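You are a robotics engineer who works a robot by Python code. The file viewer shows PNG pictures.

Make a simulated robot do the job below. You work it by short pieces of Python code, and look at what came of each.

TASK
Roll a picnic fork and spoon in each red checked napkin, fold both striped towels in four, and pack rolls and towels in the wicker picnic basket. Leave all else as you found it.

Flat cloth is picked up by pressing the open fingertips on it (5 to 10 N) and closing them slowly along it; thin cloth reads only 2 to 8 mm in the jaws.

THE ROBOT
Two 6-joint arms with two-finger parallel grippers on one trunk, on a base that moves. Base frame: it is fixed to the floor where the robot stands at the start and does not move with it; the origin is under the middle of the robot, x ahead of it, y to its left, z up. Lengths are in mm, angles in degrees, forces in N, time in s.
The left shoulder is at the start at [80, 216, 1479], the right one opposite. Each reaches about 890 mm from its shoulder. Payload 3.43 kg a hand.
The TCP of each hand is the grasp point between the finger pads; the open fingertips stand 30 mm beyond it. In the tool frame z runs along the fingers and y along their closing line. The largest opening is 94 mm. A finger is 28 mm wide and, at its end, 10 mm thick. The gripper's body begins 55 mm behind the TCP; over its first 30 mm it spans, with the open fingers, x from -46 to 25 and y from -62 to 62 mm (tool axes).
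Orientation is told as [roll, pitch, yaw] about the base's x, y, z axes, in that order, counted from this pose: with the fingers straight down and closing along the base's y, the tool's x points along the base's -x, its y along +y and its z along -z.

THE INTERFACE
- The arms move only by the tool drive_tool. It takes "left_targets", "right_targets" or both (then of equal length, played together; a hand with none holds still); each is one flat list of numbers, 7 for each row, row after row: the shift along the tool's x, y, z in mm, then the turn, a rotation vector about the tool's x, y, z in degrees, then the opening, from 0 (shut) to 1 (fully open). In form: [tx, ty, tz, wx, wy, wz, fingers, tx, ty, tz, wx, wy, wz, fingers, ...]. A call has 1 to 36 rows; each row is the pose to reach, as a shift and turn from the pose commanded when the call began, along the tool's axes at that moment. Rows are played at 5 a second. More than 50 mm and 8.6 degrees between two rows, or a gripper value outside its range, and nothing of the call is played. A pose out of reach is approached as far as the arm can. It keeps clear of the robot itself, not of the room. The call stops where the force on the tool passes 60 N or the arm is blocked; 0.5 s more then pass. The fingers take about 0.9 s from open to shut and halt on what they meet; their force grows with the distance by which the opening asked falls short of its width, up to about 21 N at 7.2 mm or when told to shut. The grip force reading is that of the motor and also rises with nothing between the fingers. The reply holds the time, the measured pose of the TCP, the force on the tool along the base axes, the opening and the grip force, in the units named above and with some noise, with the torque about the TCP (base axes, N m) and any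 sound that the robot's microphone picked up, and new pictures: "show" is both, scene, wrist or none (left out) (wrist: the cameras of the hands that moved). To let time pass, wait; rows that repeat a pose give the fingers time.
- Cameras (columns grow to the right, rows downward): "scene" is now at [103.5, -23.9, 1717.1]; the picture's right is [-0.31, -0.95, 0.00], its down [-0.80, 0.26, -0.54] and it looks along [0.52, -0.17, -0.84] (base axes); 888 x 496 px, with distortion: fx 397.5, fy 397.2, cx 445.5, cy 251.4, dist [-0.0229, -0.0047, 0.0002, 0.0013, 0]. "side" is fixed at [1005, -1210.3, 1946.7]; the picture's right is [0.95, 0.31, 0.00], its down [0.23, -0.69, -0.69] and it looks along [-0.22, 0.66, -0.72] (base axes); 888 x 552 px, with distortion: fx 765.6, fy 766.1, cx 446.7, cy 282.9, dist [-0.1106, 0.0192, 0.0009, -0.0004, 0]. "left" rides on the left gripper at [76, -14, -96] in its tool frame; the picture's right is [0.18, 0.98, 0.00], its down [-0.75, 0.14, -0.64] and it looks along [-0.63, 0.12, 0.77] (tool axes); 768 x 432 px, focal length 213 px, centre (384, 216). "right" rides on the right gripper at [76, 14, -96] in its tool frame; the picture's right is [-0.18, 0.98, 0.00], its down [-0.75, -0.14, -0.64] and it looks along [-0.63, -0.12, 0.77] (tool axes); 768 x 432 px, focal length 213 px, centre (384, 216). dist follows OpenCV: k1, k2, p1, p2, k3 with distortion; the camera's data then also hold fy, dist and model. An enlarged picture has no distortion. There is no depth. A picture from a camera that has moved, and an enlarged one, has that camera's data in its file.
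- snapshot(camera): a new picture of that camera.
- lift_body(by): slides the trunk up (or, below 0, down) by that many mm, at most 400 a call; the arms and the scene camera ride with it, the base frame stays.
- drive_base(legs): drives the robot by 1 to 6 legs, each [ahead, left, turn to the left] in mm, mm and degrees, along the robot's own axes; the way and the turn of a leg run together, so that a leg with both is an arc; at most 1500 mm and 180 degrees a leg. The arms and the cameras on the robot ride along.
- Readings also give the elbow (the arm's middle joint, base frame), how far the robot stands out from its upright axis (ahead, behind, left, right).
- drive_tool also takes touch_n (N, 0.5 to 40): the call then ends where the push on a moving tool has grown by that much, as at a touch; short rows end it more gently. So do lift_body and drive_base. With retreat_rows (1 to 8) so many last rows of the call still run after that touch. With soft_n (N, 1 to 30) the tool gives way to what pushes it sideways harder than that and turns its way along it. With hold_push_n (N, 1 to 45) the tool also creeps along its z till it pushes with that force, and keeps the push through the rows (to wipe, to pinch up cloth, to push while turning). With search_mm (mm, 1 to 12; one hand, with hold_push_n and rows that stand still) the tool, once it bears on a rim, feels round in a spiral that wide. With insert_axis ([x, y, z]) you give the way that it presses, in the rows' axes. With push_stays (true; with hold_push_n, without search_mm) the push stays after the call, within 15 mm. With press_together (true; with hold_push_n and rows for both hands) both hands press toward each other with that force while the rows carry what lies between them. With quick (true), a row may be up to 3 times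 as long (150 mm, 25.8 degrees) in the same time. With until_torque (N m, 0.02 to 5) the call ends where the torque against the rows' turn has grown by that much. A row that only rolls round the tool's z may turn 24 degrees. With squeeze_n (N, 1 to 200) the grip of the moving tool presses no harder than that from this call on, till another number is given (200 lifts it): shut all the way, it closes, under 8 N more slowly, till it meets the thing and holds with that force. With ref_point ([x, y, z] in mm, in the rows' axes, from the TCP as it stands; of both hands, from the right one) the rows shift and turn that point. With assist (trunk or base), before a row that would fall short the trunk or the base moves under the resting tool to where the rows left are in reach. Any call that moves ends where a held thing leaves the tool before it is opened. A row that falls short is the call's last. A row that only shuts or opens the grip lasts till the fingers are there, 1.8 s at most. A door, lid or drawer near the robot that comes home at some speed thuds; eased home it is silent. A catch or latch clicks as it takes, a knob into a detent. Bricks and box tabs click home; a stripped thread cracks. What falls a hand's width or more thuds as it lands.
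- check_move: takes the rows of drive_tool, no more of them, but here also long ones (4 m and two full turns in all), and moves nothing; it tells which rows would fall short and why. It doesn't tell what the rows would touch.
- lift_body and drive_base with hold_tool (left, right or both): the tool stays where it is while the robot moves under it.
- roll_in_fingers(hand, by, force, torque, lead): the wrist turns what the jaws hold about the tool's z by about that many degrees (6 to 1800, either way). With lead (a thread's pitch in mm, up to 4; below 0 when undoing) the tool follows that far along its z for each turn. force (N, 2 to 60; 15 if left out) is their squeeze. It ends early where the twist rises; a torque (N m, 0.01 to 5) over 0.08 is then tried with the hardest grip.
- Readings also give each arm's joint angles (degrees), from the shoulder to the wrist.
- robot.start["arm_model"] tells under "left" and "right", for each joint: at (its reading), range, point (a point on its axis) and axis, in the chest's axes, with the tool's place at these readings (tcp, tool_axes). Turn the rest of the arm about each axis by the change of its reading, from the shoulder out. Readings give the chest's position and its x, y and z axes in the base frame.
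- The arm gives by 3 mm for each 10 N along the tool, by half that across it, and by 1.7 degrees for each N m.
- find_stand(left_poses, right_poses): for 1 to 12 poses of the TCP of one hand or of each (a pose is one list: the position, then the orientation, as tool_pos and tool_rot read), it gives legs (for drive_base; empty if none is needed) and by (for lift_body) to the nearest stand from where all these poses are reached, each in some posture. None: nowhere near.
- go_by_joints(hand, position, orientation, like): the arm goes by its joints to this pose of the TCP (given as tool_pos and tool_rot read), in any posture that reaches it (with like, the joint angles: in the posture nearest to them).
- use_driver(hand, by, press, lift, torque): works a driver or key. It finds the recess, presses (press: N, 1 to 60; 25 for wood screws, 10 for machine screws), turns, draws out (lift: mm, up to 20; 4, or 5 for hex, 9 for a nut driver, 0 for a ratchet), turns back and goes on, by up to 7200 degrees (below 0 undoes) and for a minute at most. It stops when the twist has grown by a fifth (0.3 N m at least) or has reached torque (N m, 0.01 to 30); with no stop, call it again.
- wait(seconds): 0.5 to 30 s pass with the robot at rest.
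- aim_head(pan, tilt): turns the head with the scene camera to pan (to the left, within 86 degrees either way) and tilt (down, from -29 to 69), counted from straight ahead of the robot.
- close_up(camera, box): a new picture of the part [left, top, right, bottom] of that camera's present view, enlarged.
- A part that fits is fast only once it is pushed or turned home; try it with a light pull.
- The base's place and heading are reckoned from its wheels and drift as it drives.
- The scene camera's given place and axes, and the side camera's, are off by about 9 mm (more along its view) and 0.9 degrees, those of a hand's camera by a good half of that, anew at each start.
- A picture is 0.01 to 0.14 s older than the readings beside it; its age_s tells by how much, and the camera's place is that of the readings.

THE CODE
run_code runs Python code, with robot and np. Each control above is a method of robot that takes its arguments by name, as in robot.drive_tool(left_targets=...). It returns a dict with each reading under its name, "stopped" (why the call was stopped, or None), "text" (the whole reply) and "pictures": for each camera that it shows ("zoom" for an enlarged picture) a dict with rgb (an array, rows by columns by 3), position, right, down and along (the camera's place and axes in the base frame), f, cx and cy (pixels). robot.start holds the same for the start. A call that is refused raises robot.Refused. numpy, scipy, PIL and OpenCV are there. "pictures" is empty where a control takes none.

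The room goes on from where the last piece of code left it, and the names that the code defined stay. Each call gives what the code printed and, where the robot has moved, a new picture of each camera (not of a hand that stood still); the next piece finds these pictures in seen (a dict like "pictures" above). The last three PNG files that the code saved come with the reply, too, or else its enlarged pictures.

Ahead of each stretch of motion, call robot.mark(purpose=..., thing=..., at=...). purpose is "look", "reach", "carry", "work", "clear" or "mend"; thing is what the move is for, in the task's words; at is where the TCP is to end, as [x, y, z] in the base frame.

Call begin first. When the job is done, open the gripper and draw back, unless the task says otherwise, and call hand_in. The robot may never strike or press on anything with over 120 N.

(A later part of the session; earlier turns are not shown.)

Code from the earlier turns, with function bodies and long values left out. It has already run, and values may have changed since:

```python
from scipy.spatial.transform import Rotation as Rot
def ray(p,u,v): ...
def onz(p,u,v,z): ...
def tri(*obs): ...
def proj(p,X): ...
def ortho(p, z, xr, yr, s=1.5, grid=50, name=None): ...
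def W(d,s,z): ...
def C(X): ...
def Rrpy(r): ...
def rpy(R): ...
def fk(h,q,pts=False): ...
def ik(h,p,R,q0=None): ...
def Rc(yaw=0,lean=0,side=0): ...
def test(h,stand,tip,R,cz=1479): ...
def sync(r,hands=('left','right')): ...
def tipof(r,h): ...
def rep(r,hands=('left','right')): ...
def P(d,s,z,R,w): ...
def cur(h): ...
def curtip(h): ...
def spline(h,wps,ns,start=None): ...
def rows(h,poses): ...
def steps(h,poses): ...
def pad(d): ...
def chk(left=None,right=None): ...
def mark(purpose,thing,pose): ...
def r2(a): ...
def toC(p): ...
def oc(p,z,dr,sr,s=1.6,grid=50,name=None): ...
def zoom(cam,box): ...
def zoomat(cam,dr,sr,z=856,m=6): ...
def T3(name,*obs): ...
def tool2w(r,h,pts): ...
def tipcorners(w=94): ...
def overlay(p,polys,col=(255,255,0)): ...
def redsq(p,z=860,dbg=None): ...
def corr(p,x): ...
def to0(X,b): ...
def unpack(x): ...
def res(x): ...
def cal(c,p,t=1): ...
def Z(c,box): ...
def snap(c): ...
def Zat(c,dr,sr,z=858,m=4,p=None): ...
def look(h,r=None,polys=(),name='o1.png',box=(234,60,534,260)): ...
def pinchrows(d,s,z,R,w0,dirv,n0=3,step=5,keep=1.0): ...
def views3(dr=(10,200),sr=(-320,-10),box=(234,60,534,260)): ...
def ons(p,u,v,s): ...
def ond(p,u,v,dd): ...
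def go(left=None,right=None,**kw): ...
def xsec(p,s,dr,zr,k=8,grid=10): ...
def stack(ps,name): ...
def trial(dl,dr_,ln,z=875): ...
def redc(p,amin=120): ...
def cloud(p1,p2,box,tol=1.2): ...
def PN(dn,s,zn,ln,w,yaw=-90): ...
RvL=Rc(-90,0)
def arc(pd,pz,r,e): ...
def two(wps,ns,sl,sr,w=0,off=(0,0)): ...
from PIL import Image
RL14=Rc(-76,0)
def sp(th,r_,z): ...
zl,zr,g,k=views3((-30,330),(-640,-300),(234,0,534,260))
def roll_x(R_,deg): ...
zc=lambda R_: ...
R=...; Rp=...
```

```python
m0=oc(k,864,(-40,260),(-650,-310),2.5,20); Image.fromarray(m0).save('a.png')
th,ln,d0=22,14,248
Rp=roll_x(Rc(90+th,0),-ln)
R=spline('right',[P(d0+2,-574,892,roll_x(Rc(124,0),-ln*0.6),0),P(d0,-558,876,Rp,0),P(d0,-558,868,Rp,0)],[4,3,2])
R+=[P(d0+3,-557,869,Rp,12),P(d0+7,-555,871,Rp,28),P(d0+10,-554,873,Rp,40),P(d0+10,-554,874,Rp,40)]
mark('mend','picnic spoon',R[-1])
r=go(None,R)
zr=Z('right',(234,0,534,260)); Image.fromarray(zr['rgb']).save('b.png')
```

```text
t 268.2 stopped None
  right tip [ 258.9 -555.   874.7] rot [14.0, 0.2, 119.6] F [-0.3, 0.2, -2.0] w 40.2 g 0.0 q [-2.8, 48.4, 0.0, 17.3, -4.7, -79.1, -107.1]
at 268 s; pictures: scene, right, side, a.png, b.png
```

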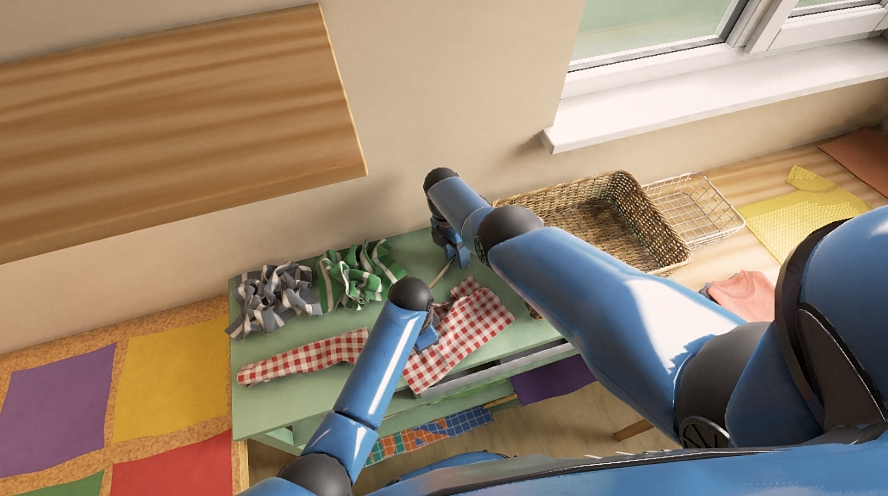

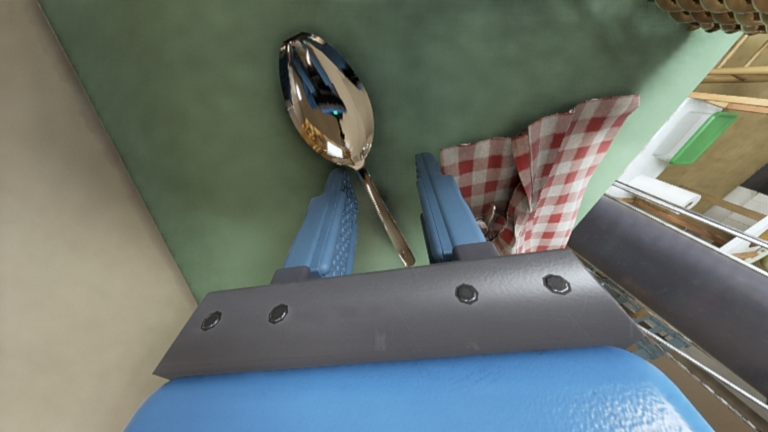

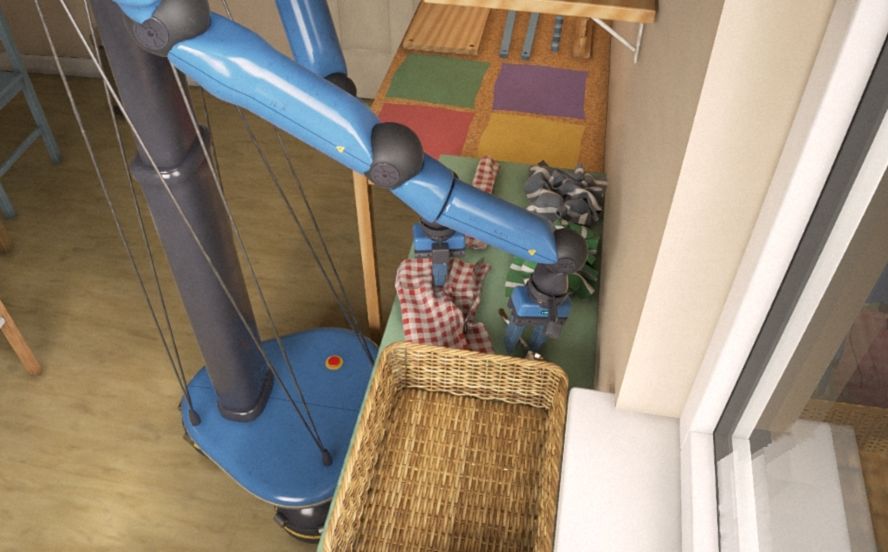

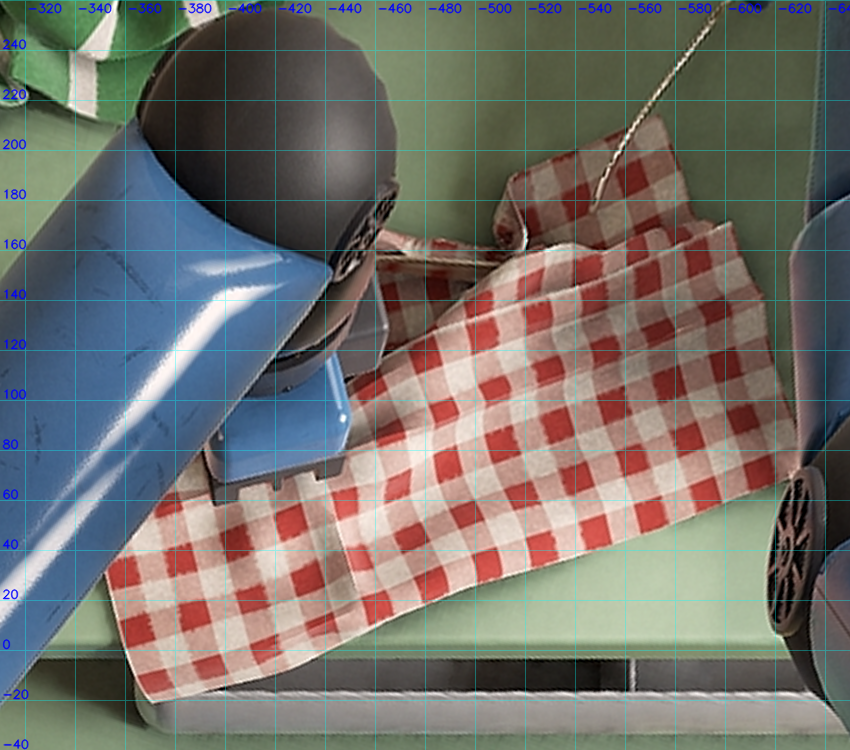

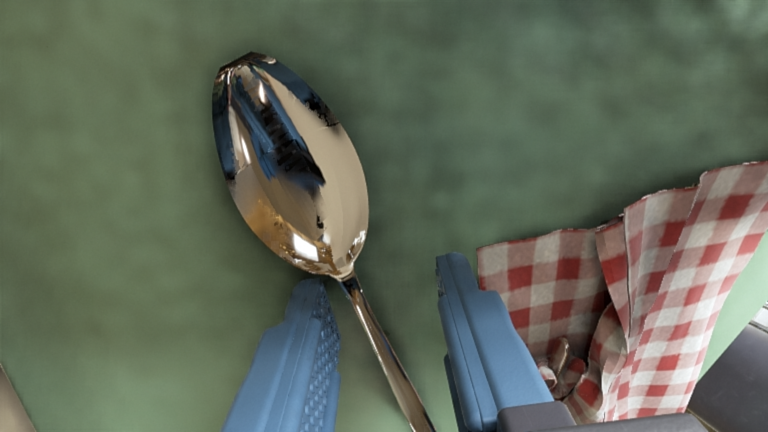

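```python
Rf=roll_x(Rc(109,0),2)
R=spline('right',[P(250,-556,900,roll_x(Rc(111,0),-10),38),P(150,-564,915,roll_x(Rc(110,0),-2),30),P(62,-569,892,Rf,24),P(59.5,-569,876,Rf,24)],[2,3,3,2])
chk(None,R)
mark('mend','red checked napkin',R[-1])
r=go(None,R)
zr=Z('right',(234,40,534,260)); Image.fromarray(oc(zr,864,(0,130),(-650,-520),5,10)).save('a.png')
```

```text
{'right': (10, (np.float64(41.6), np.float64(2.7)))} every row is in reach
t 271.2 stopped None
  right tip [  59.1 -570.3  876.2] rot [-1.8, 0.2, 116.6] F [-0.2, 0.7, -0.4] w 24.2 g 0.2 q [1.5, -7.4, 0.0, 103.3, 0.4, -94.2, -109.8]
at 271 s; pictures: scene, right, side, a.png
```

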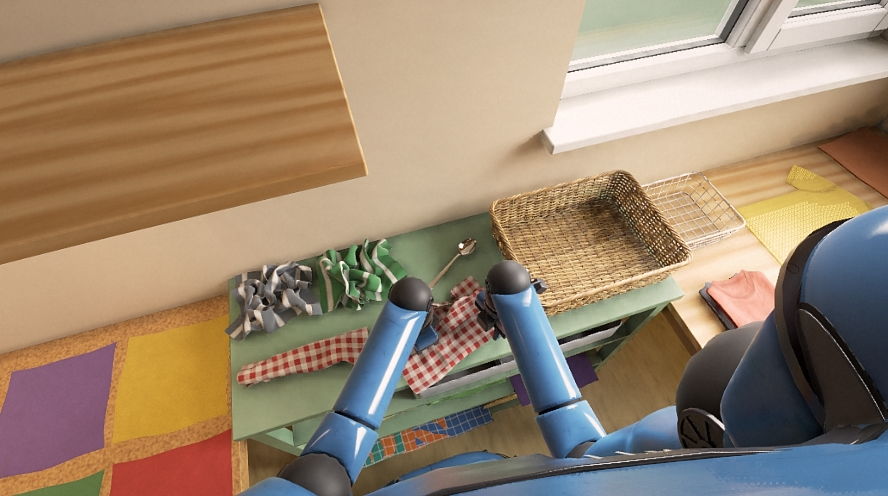

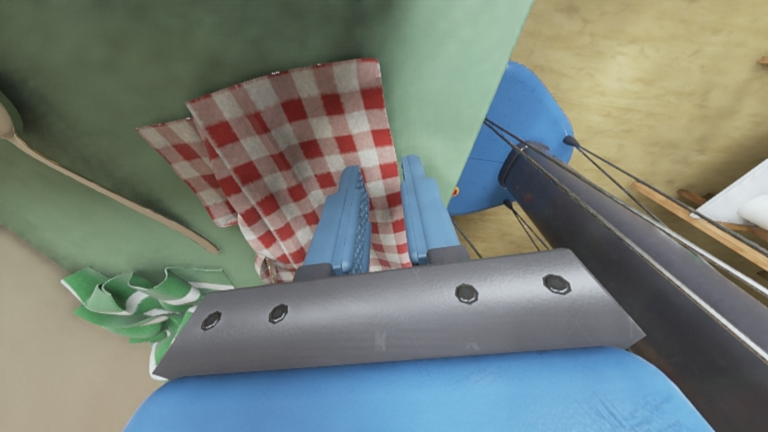

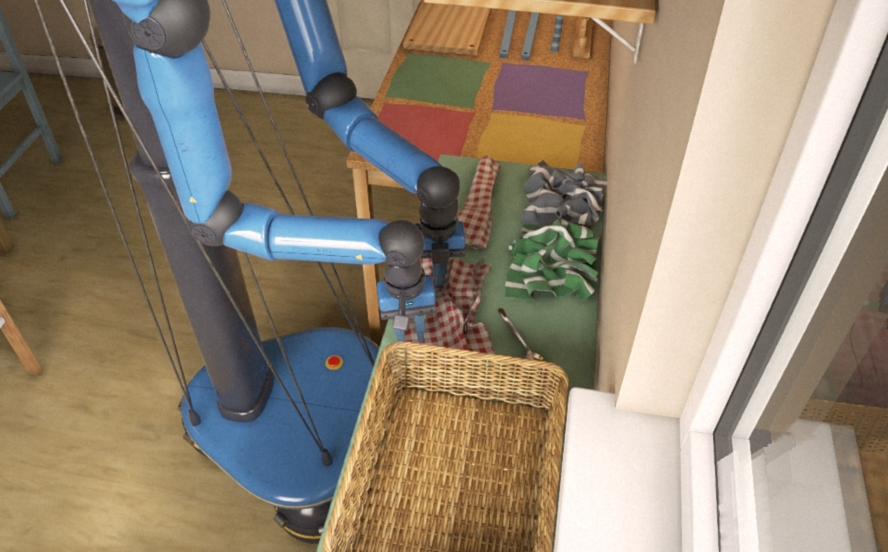

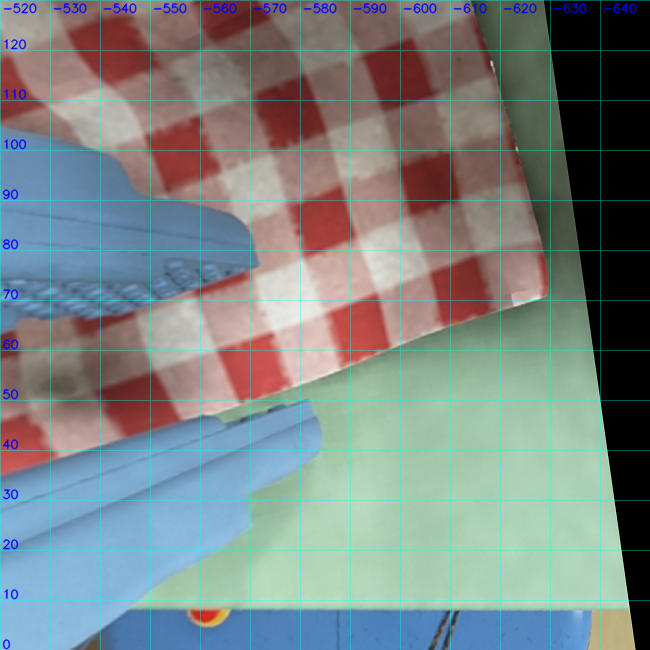

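```python
n=(0.945,0.326)
r=go(None,[P(59.5,-569,868,Rf,24),P(59.5,-569,863.5,Rf,24)])
r=go(None,pinchrows(59.5,-569,862,Rf,24,n,4,4),hold_push_n=6)
print(curtip('right'),curtip('left'))
```

```text
t 271.9 stopped None
  right tip [  59.9 -570.   864.1] rot [-1.8, 0.2, 116.6] F [0.4, 0.8, -0.4] w 24.2 g 0.1 q [1.5, -7.2, 0.0, 101.0, 0.4, -92.1, -109.8]
t 274.1 stopped None
  right tip [  68.5 -567.2  861.3] rot [-1.9, 0.2, 116.6] F [-3.9, -0.9, 7.0] w 6.8 g 13.9 q [1.0, -5.8, 0.0, 99.0, 0.5, -91.4, -109.3]
[  70.7 -567.   856.9] [  81.9 -403.2  849.9]
at 274 s; pictures: scene, right, side
```

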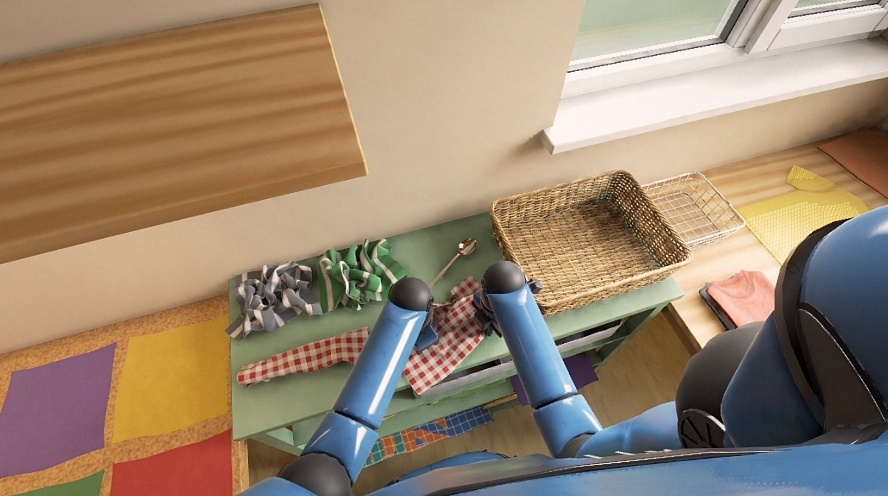

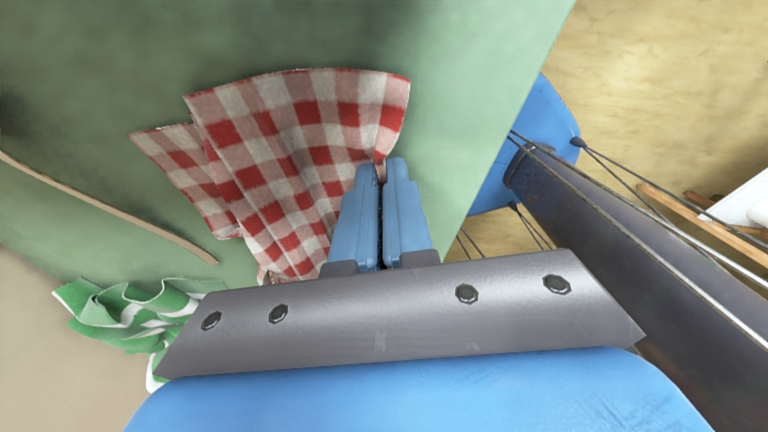

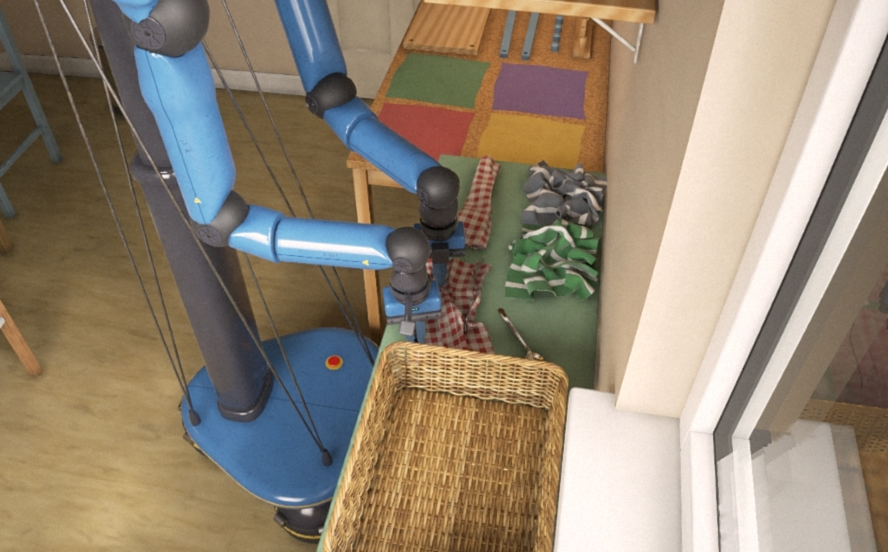

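```python
cl=curtip('left');cr=curtip('right')
L=spline('left',[P(cl[0],cl[1],cl[2],RL14,0),P(cl[0]-1,cl[1]+24,cl[2],Rc(-86,0),0)],[3,7])
R=spline('right',[P(52,-565,cr[2],roll_x(Rc(104,0),2),0),P(7,-541,cr[2],roll_x(Rc(91,0),2),0)],[3,7])
mark('mend','red checked napkin',R[-1])
r=go(L,R,hold_push_n=4)
zl,zr,g,k=views3((-30,260),(-640,-300),(184,0,584,260))
```

```text
t 276.7 stopped None
  left tip [  79.  -378.3  861.4] rot [0.1, 0.0, -78.2] F [0.5, -1.3, 3.3] w 0.0 g 15.0 q [-36.1, 10.0, 0.0, 80.9, 0.0, -90.8, -50.3]
  right tip [   6.9 -541.7  861.3] rot [-2.3, -0.2, 98.9] F [1.4, -2.1, 7.6] w 6.6 g 13.9 q [-4.8, -15.9, 0.0, 108.2, 0.0, -90.0, -85.8]
at 277 s; pictures: scene, right, left, side, o1.png, o2.png, o3.png
```

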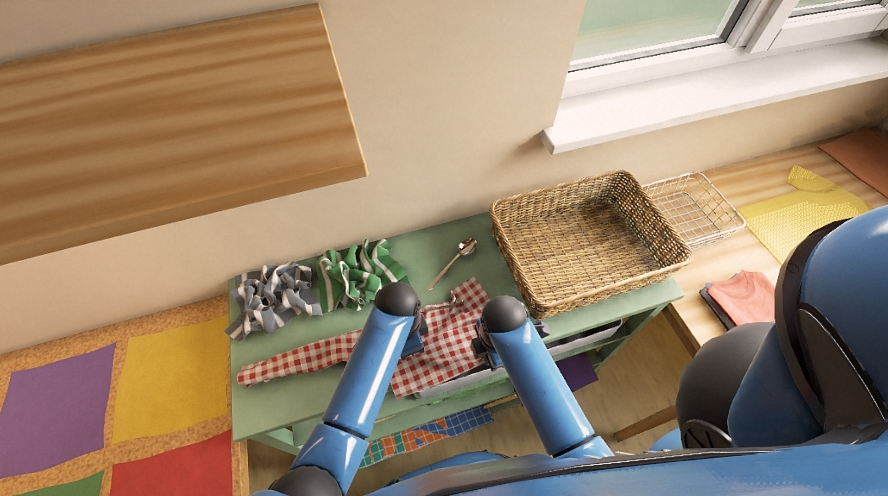

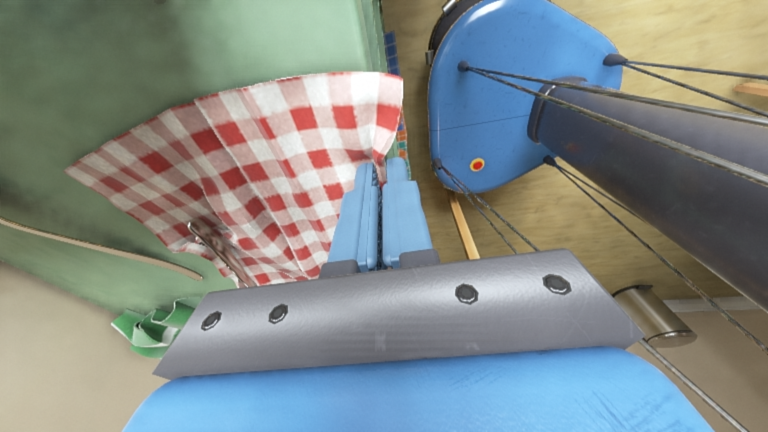

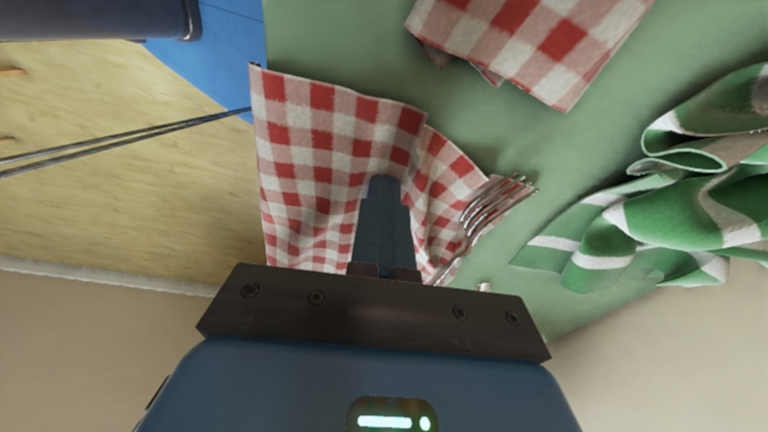

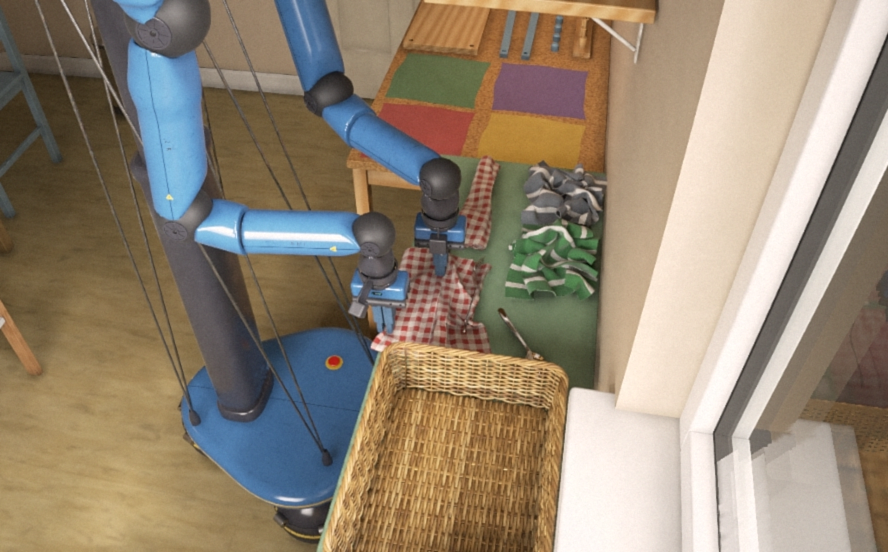

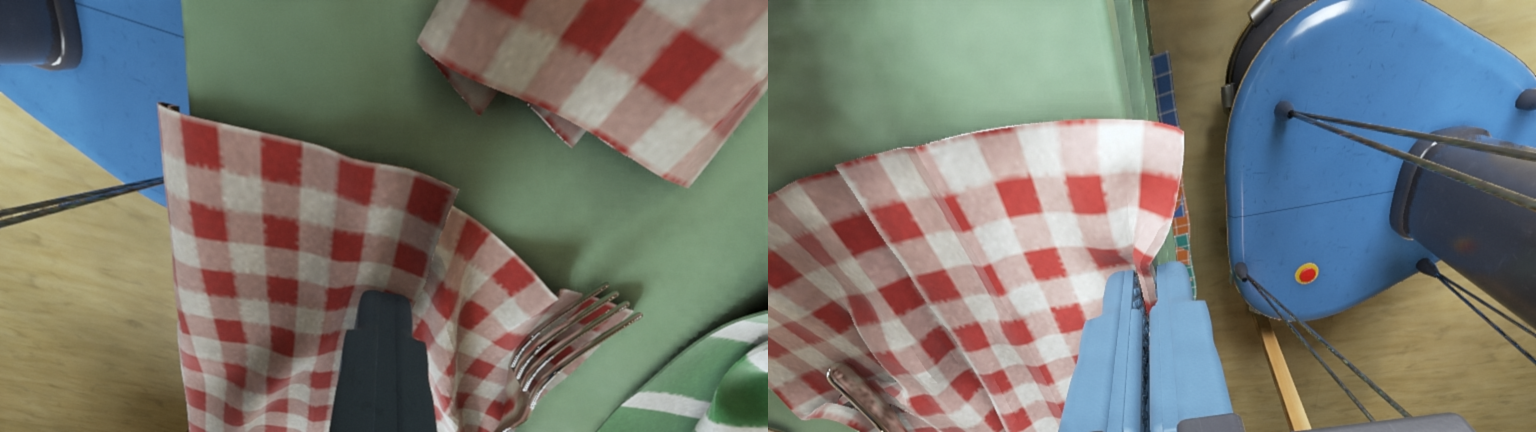

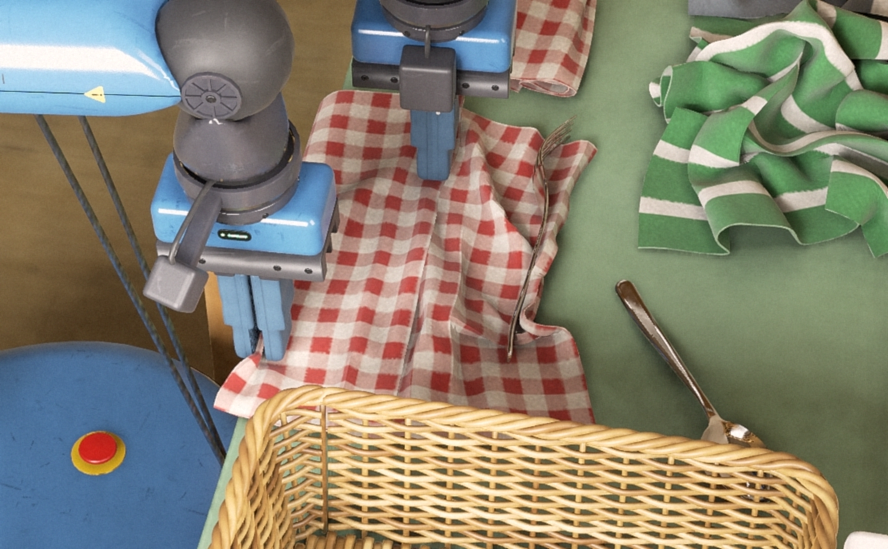

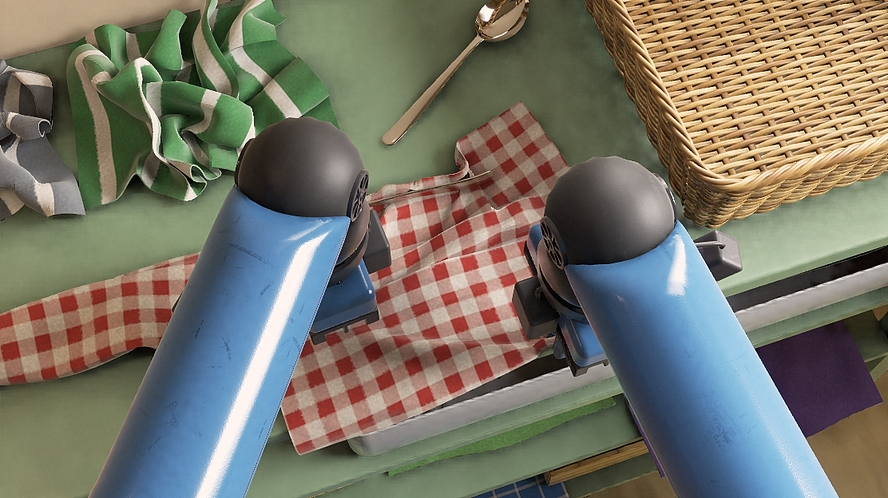

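```python
g4=Z('side',(440,250,510,355)); Image.fromarray(g4['rgb']).save('a.png')
zl4=Z('left',(410,140,570,300)); zr4=Z('right',(60,140,280,300)); Image.fromarray(np.vstack([zl4['rgb'],zr4['rgb']])).save('b.png')
k5=Z('scene',(415,268,500,325)); Image.fromarray(oc(k5,864,(80,230),(-620,-420),4.2,20)).save('c.png')
```

```text
at 277 s; pictures: a.png, b.png, c.png
```

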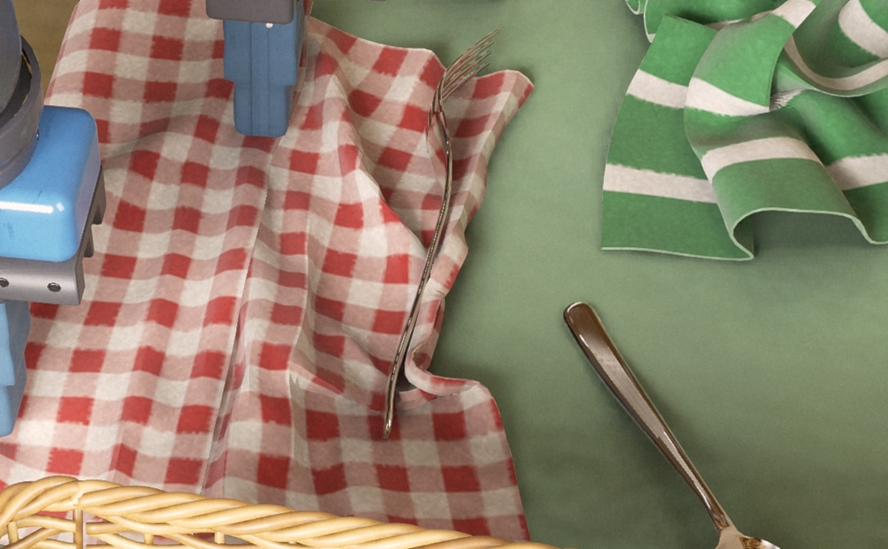

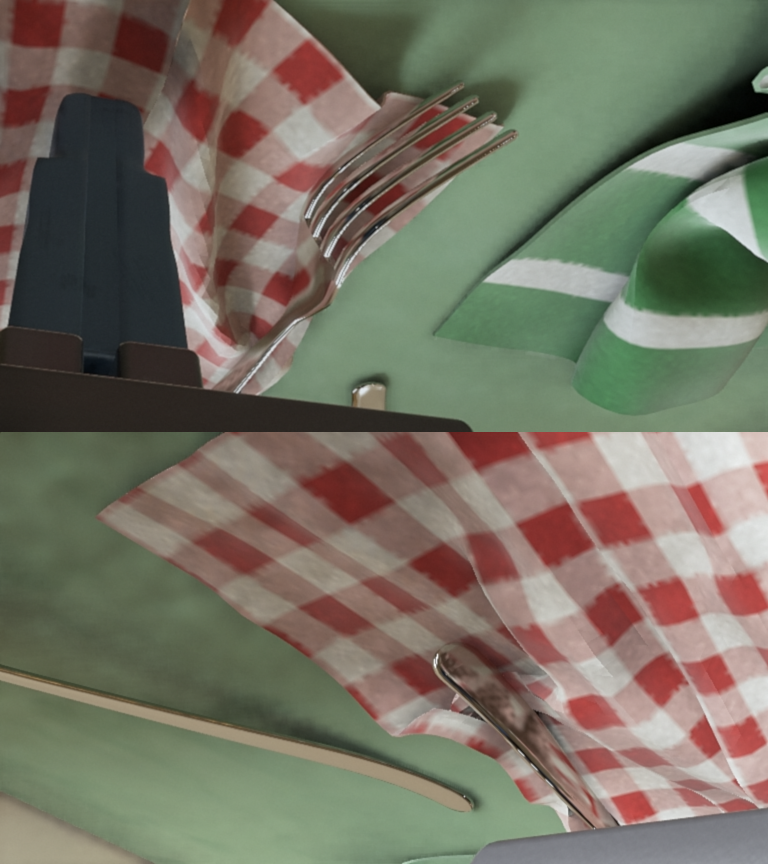

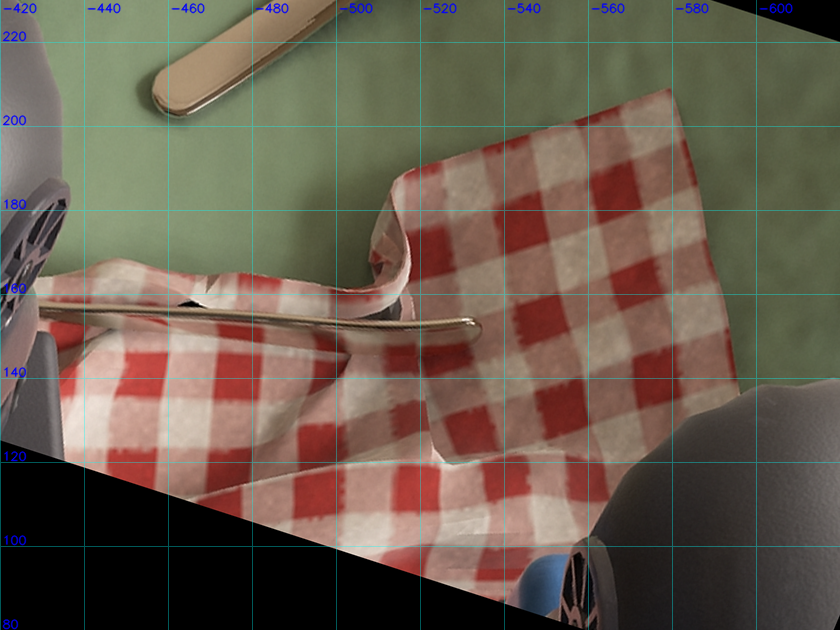

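```python
T3('tine top',(g4,497,30),(zl4,515,134))
T3('tine bottom',(g4,488,64),(zl4,462,86))
T3('root top',(g4,439,108),(zl4,338,280))
T3('neck',(g4,450,150),(zl4,300,318))
print(C(onz(g4,533,85,862)),C(onz(g4,440,50,862)),C(onz(g4,310,25,862)))
print('spoon',C(onz(g4,575,308,864)),C(onz(g4,727,530,876)))
print('spoon',C(onz(k,388,141,864)),C(onz(k,478,40,876)))
```

```text
tine top [ 162.6 -340.   880.2] [0.0, 0.0]
tine bottom [ 159.8 -339.5  860.9] [0.0, 0.0]
root top [ 147.5 -388.6  883.1] [0.2, 0.2]
neck [ 151.8 -408.5  879.7] [3.5, 3.5]
[ 178.6 -348.8  862. ] [ 140.4 -336.3  862. ] [  88.4 -331.7  862. ]
spoon [ 209.8 -462.   864. ] [ 275.2 -564.6  876. ]
spoon [ 206.8 -460.6  864. ] [ 271.5 -562.2  876. ]
at 277 s; pictures: none, as the robot has not moved
```

```python
cl=curtip('left');cr=curtip('right');print(cl,cr)
RR16=Rc(106,0)
L=spline('left',[P(82,-378,880,Rc(-87,0),0),P(125,-379,900,RvL,0),P(168,-380,893,RvL,0),P(168,-380,873,RvL,0),P(160,-380,873,RvL,0),P(146,-380,875,RvL,0)],[2,2,2,2,2,3])
R=spline('right',[P(7,-541,864,roll_x(Rc(91,0),2),18),P(10,-542,895,Rc(92,0),24),P(110,-552,905,Rc(100,0),8),P(179,-560,892,RR16,0),P(181,-560,869,RR16,0)],[2,2,3,3,3])
chk(L,R)
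mark('mend','picnic fork',L[-1])
r=go(L,R)
zl,zr,g,k=views3((-30,260),(-640,-300),(234,0,534,260))
```

```text
[  78.9 -377.6  859. ] [   6.3 -540.4  856.6]
{'left': (13, (np.float64(27.2), np.float64(1.5))), 'right': (13, (np.float64(41.8), np.float64(2.7)))} every row is in reach
t 280.3 stopped None
  left tip [ 146.1 -379.8  874.4] rot [-0.3, 0.1, -82.3] F [0.1, -1.0, -1.3] w 0.0 g 15.4 q [-31.5, 19.9, 0.0, 69.3, 0.1, -89.5, -59.0]
  right tip [ 179.6 -560.5  871. ] rot [0.4, 0.0, 113.9] F [-0.8, -1.4, -0.9] w 0.0 g 15.1 q [-0.3, 13.2, 0.0, 78.4, -0.1, -91.9, -105.4]
at 280 s; pictures: scene, right, left, side, o1.png, o2.png, o3.png
```

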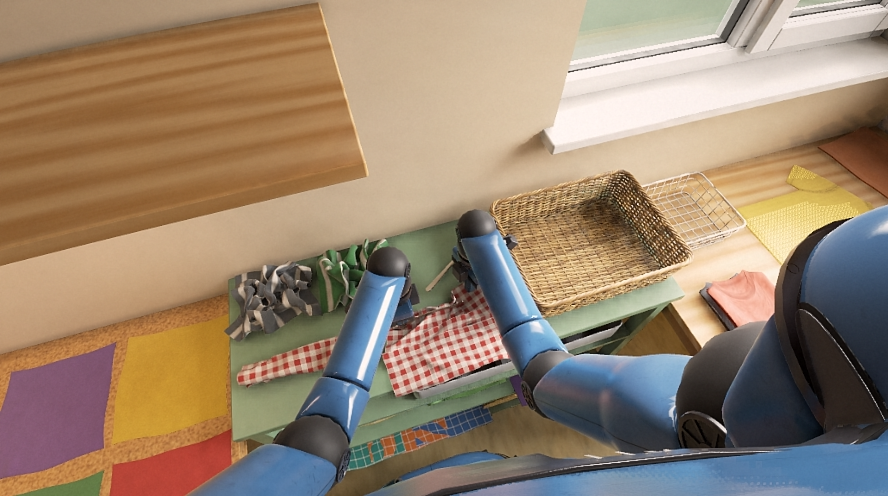

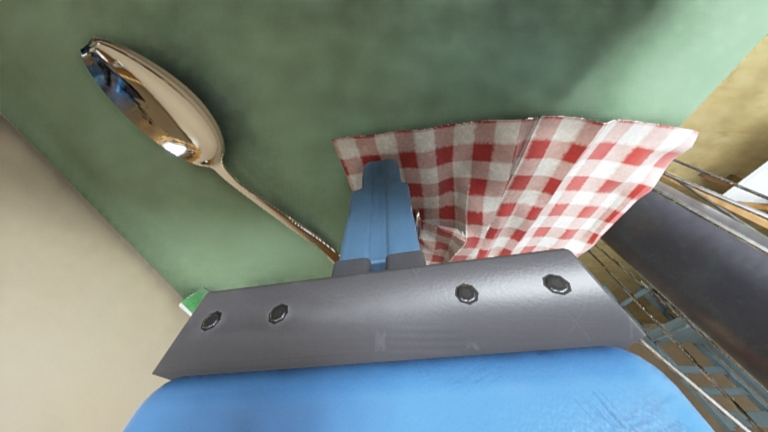

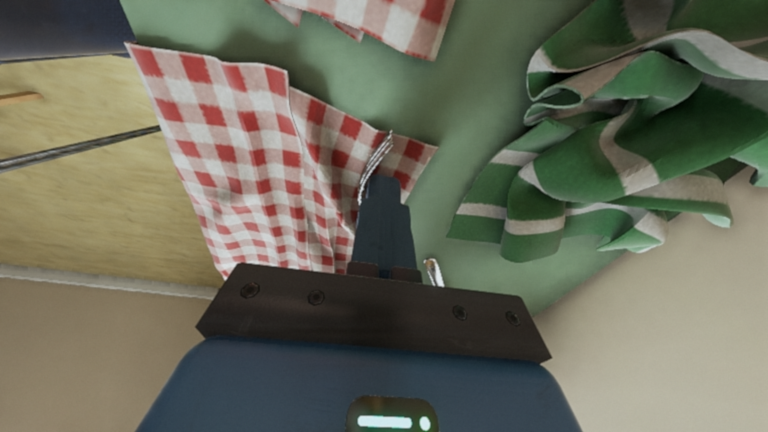

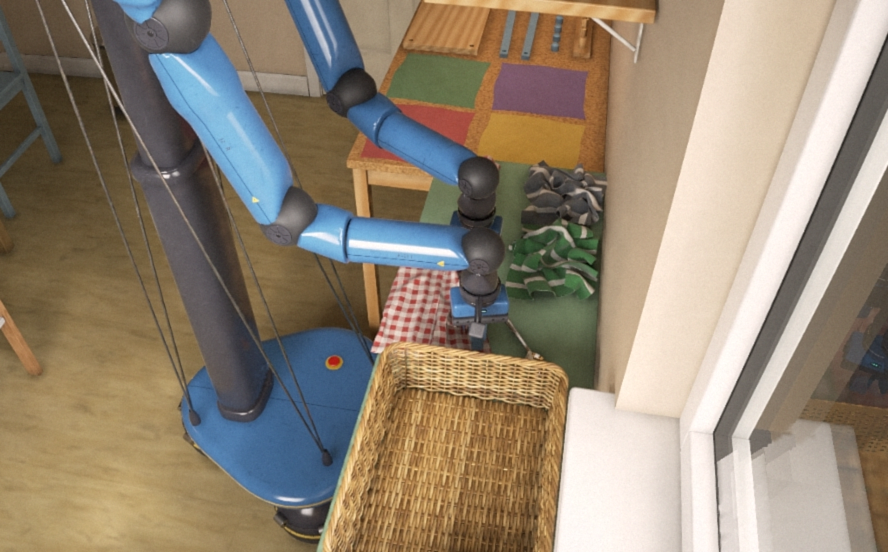

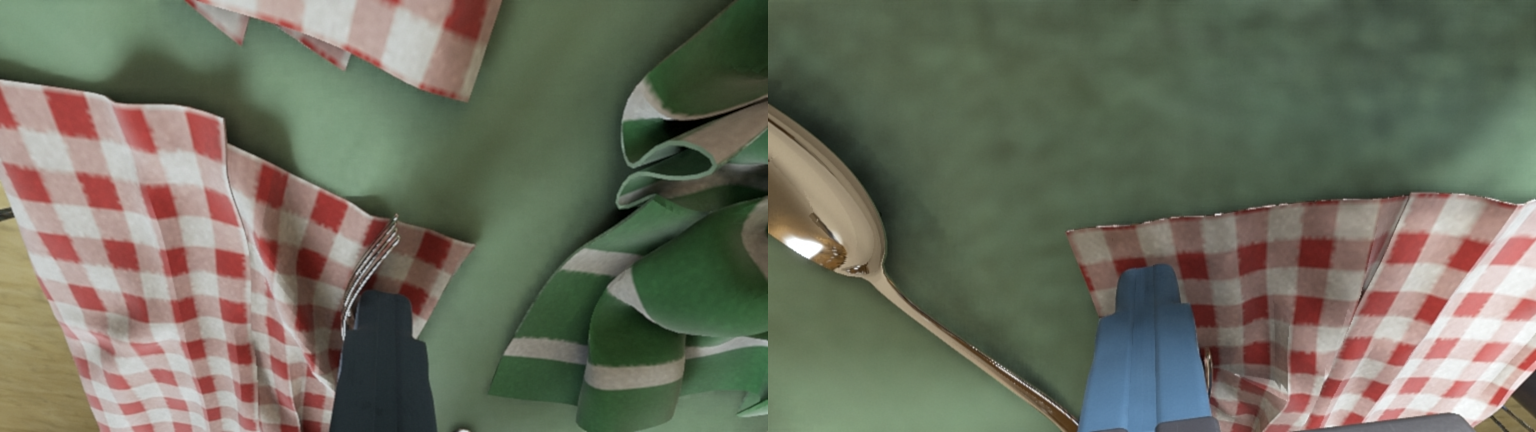

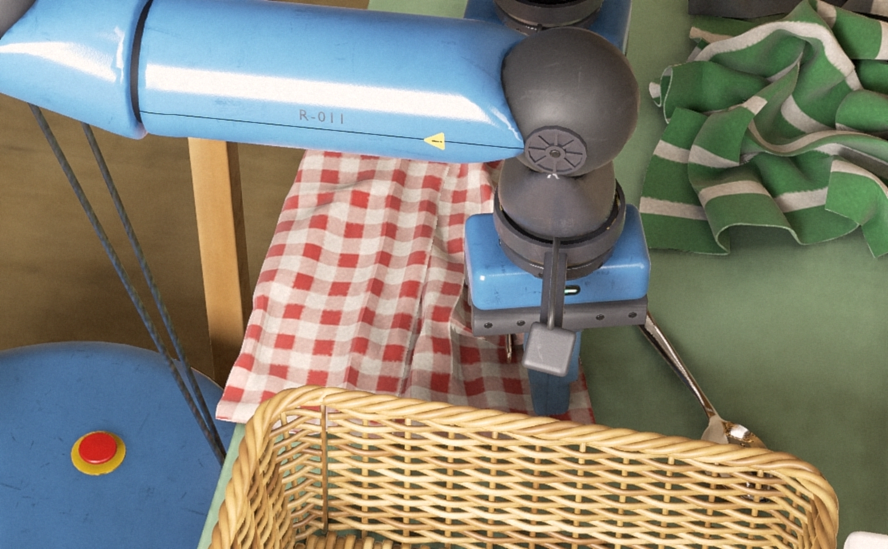

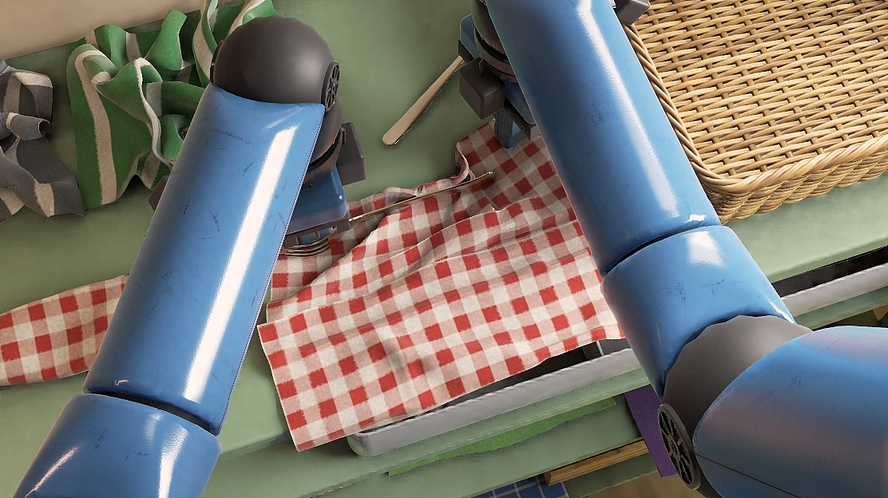

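```python
L=spline('left',[P(158,-372,873,RvL,0),P(161,-365,865,RvL,0)],[2,2])
R=spline('right',[P(181,-560,865,RR16,0)],[4])
mark('mend','red checked napkin',L[-1])
r=go(L,R)
L=spline('left',[P(161,-365,864,RvL,0),P(174,-333,864,Rc(-94,0),0)],[3,6])
R=spline('right',[P(181,-560,864,RR16,0),P(170,-569,864,Rc(91,0),0)],[3,6])
r=go(L,R,hold_push_n=4)
zl,zr,g,k=views3((-30,260),(-640,-300),(234,0,534,260))
```

```text
t 281.5 stopped None
  left tip [ 160.7 -364.3  864.3] rot [-0.3, 0.1, -82.3] F [0.2, -1.0, -0.1] w 0.0 g 15.1 q [-29.0, 21.2, 0.0, 65.5, 0.1, -87.1, -61.5]
  right tip [ 178.8 -560.2  867.1] rot [0.4, 0.0, 113.9] F [-1.8, -0.4, -0.4] w 0.0 g 15.3 q [-0.3, 13.2, 0.0, 77.7, -0.1, -91.2, -105.3]
t 283.8 stopped None
  left tip [ 173.9 -332.8  861.5] rot [-0.2, -0.3, -86.3] F [0.2, -1.2, 3.8] w 0.0 g 15.3 q [-24.8, 20.8, 0.0, 65.5, 0.4, -86.5, -69.8]
  right tip [ 168.4 -568.6  861.3] rot [0.1, 0.1, 99.0] F [1.9, 0.8, 4.5] w 0.0 g 14.8 q [0.8, 11.4, 0.0, 78.9, -0.1, -90.5, -91.6]
at 284 s; pictures: scene, right, left, side, o1.png, o2.png, o3.png
```

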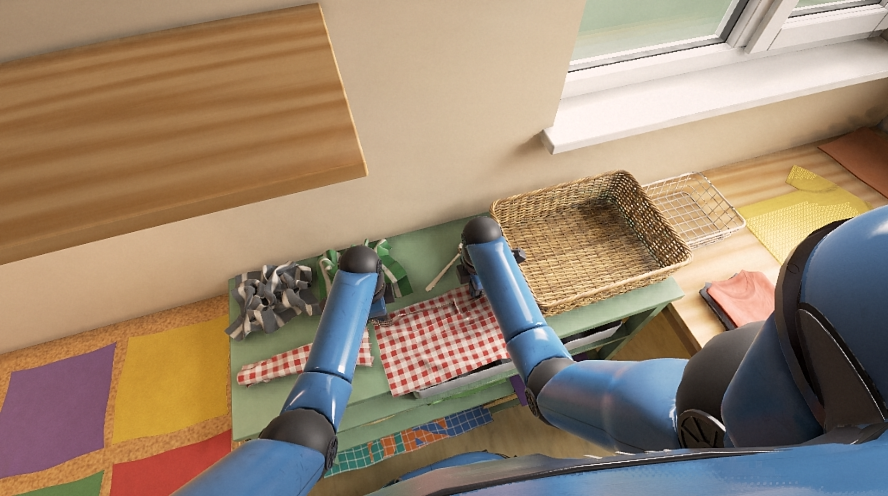

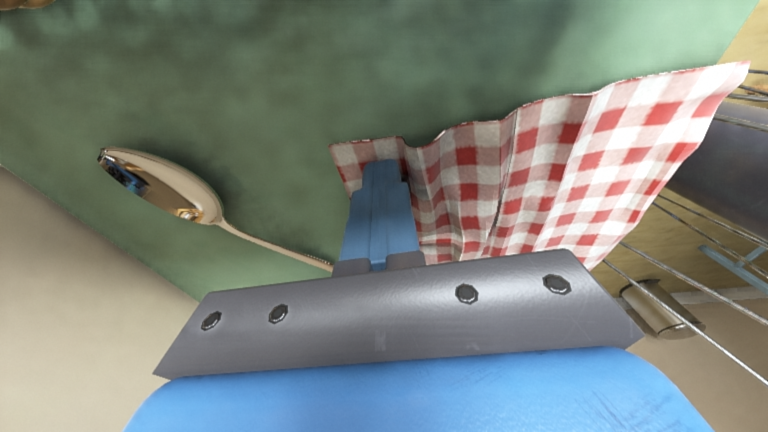

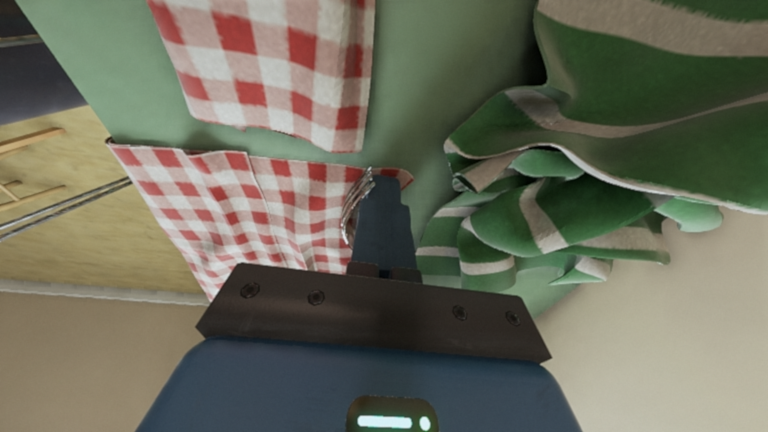

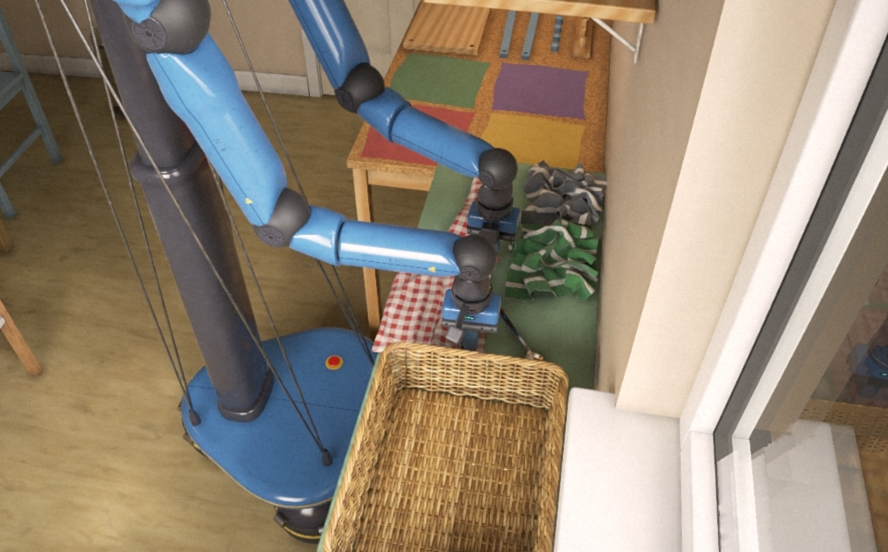

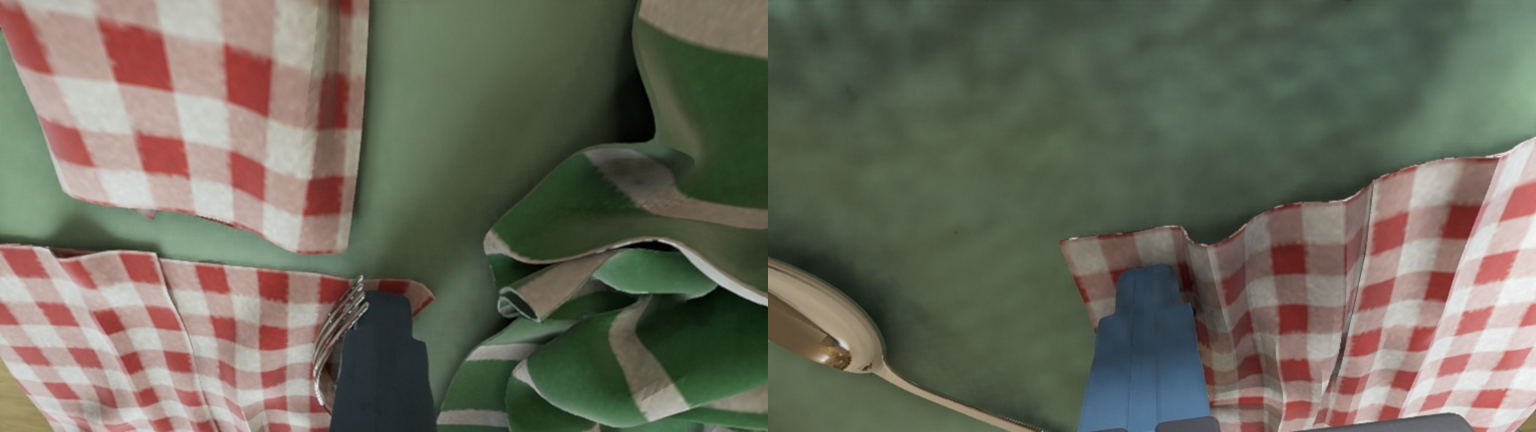

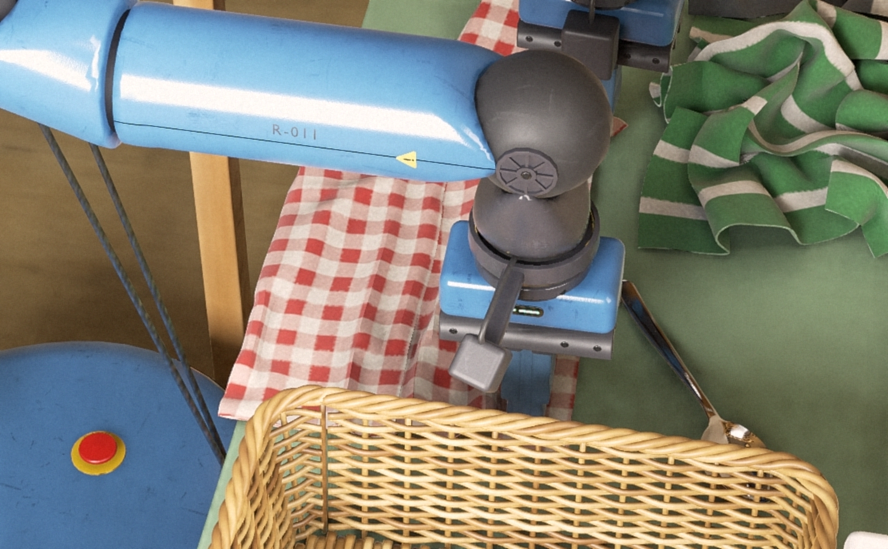

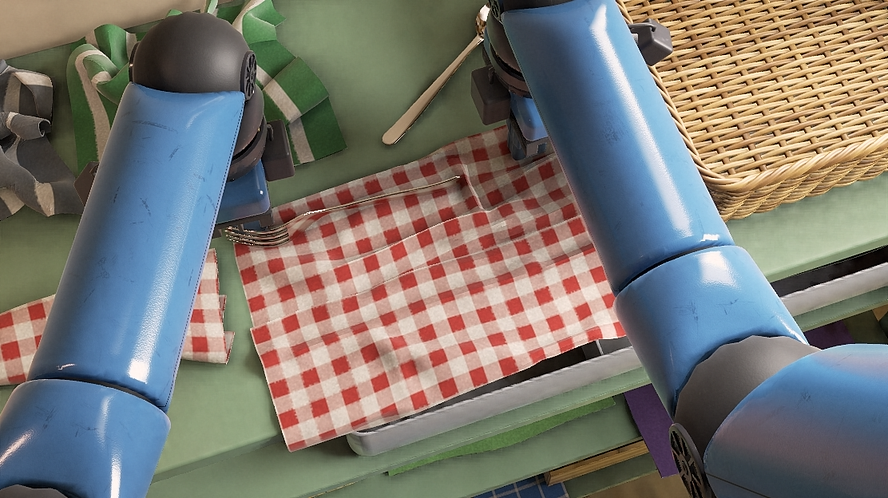

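```python
k=Zat('scene',(-20,320),(-640,-300),z=[860,880])
Image.fromarray(oc(k,864,(-40,320),(-650,-290),2.4,20)).save('a.png')
k4=Z('scene',(365,285,475,335)); Image.fromarray(k4['rgb']).save('b.png')
zl4=Z('left',(310,130,430,260)); Image.fromarray(zl4['rgb']).save('c.png')
```

```text
at 284 s; pictures: a.png, b.png, c.png
```

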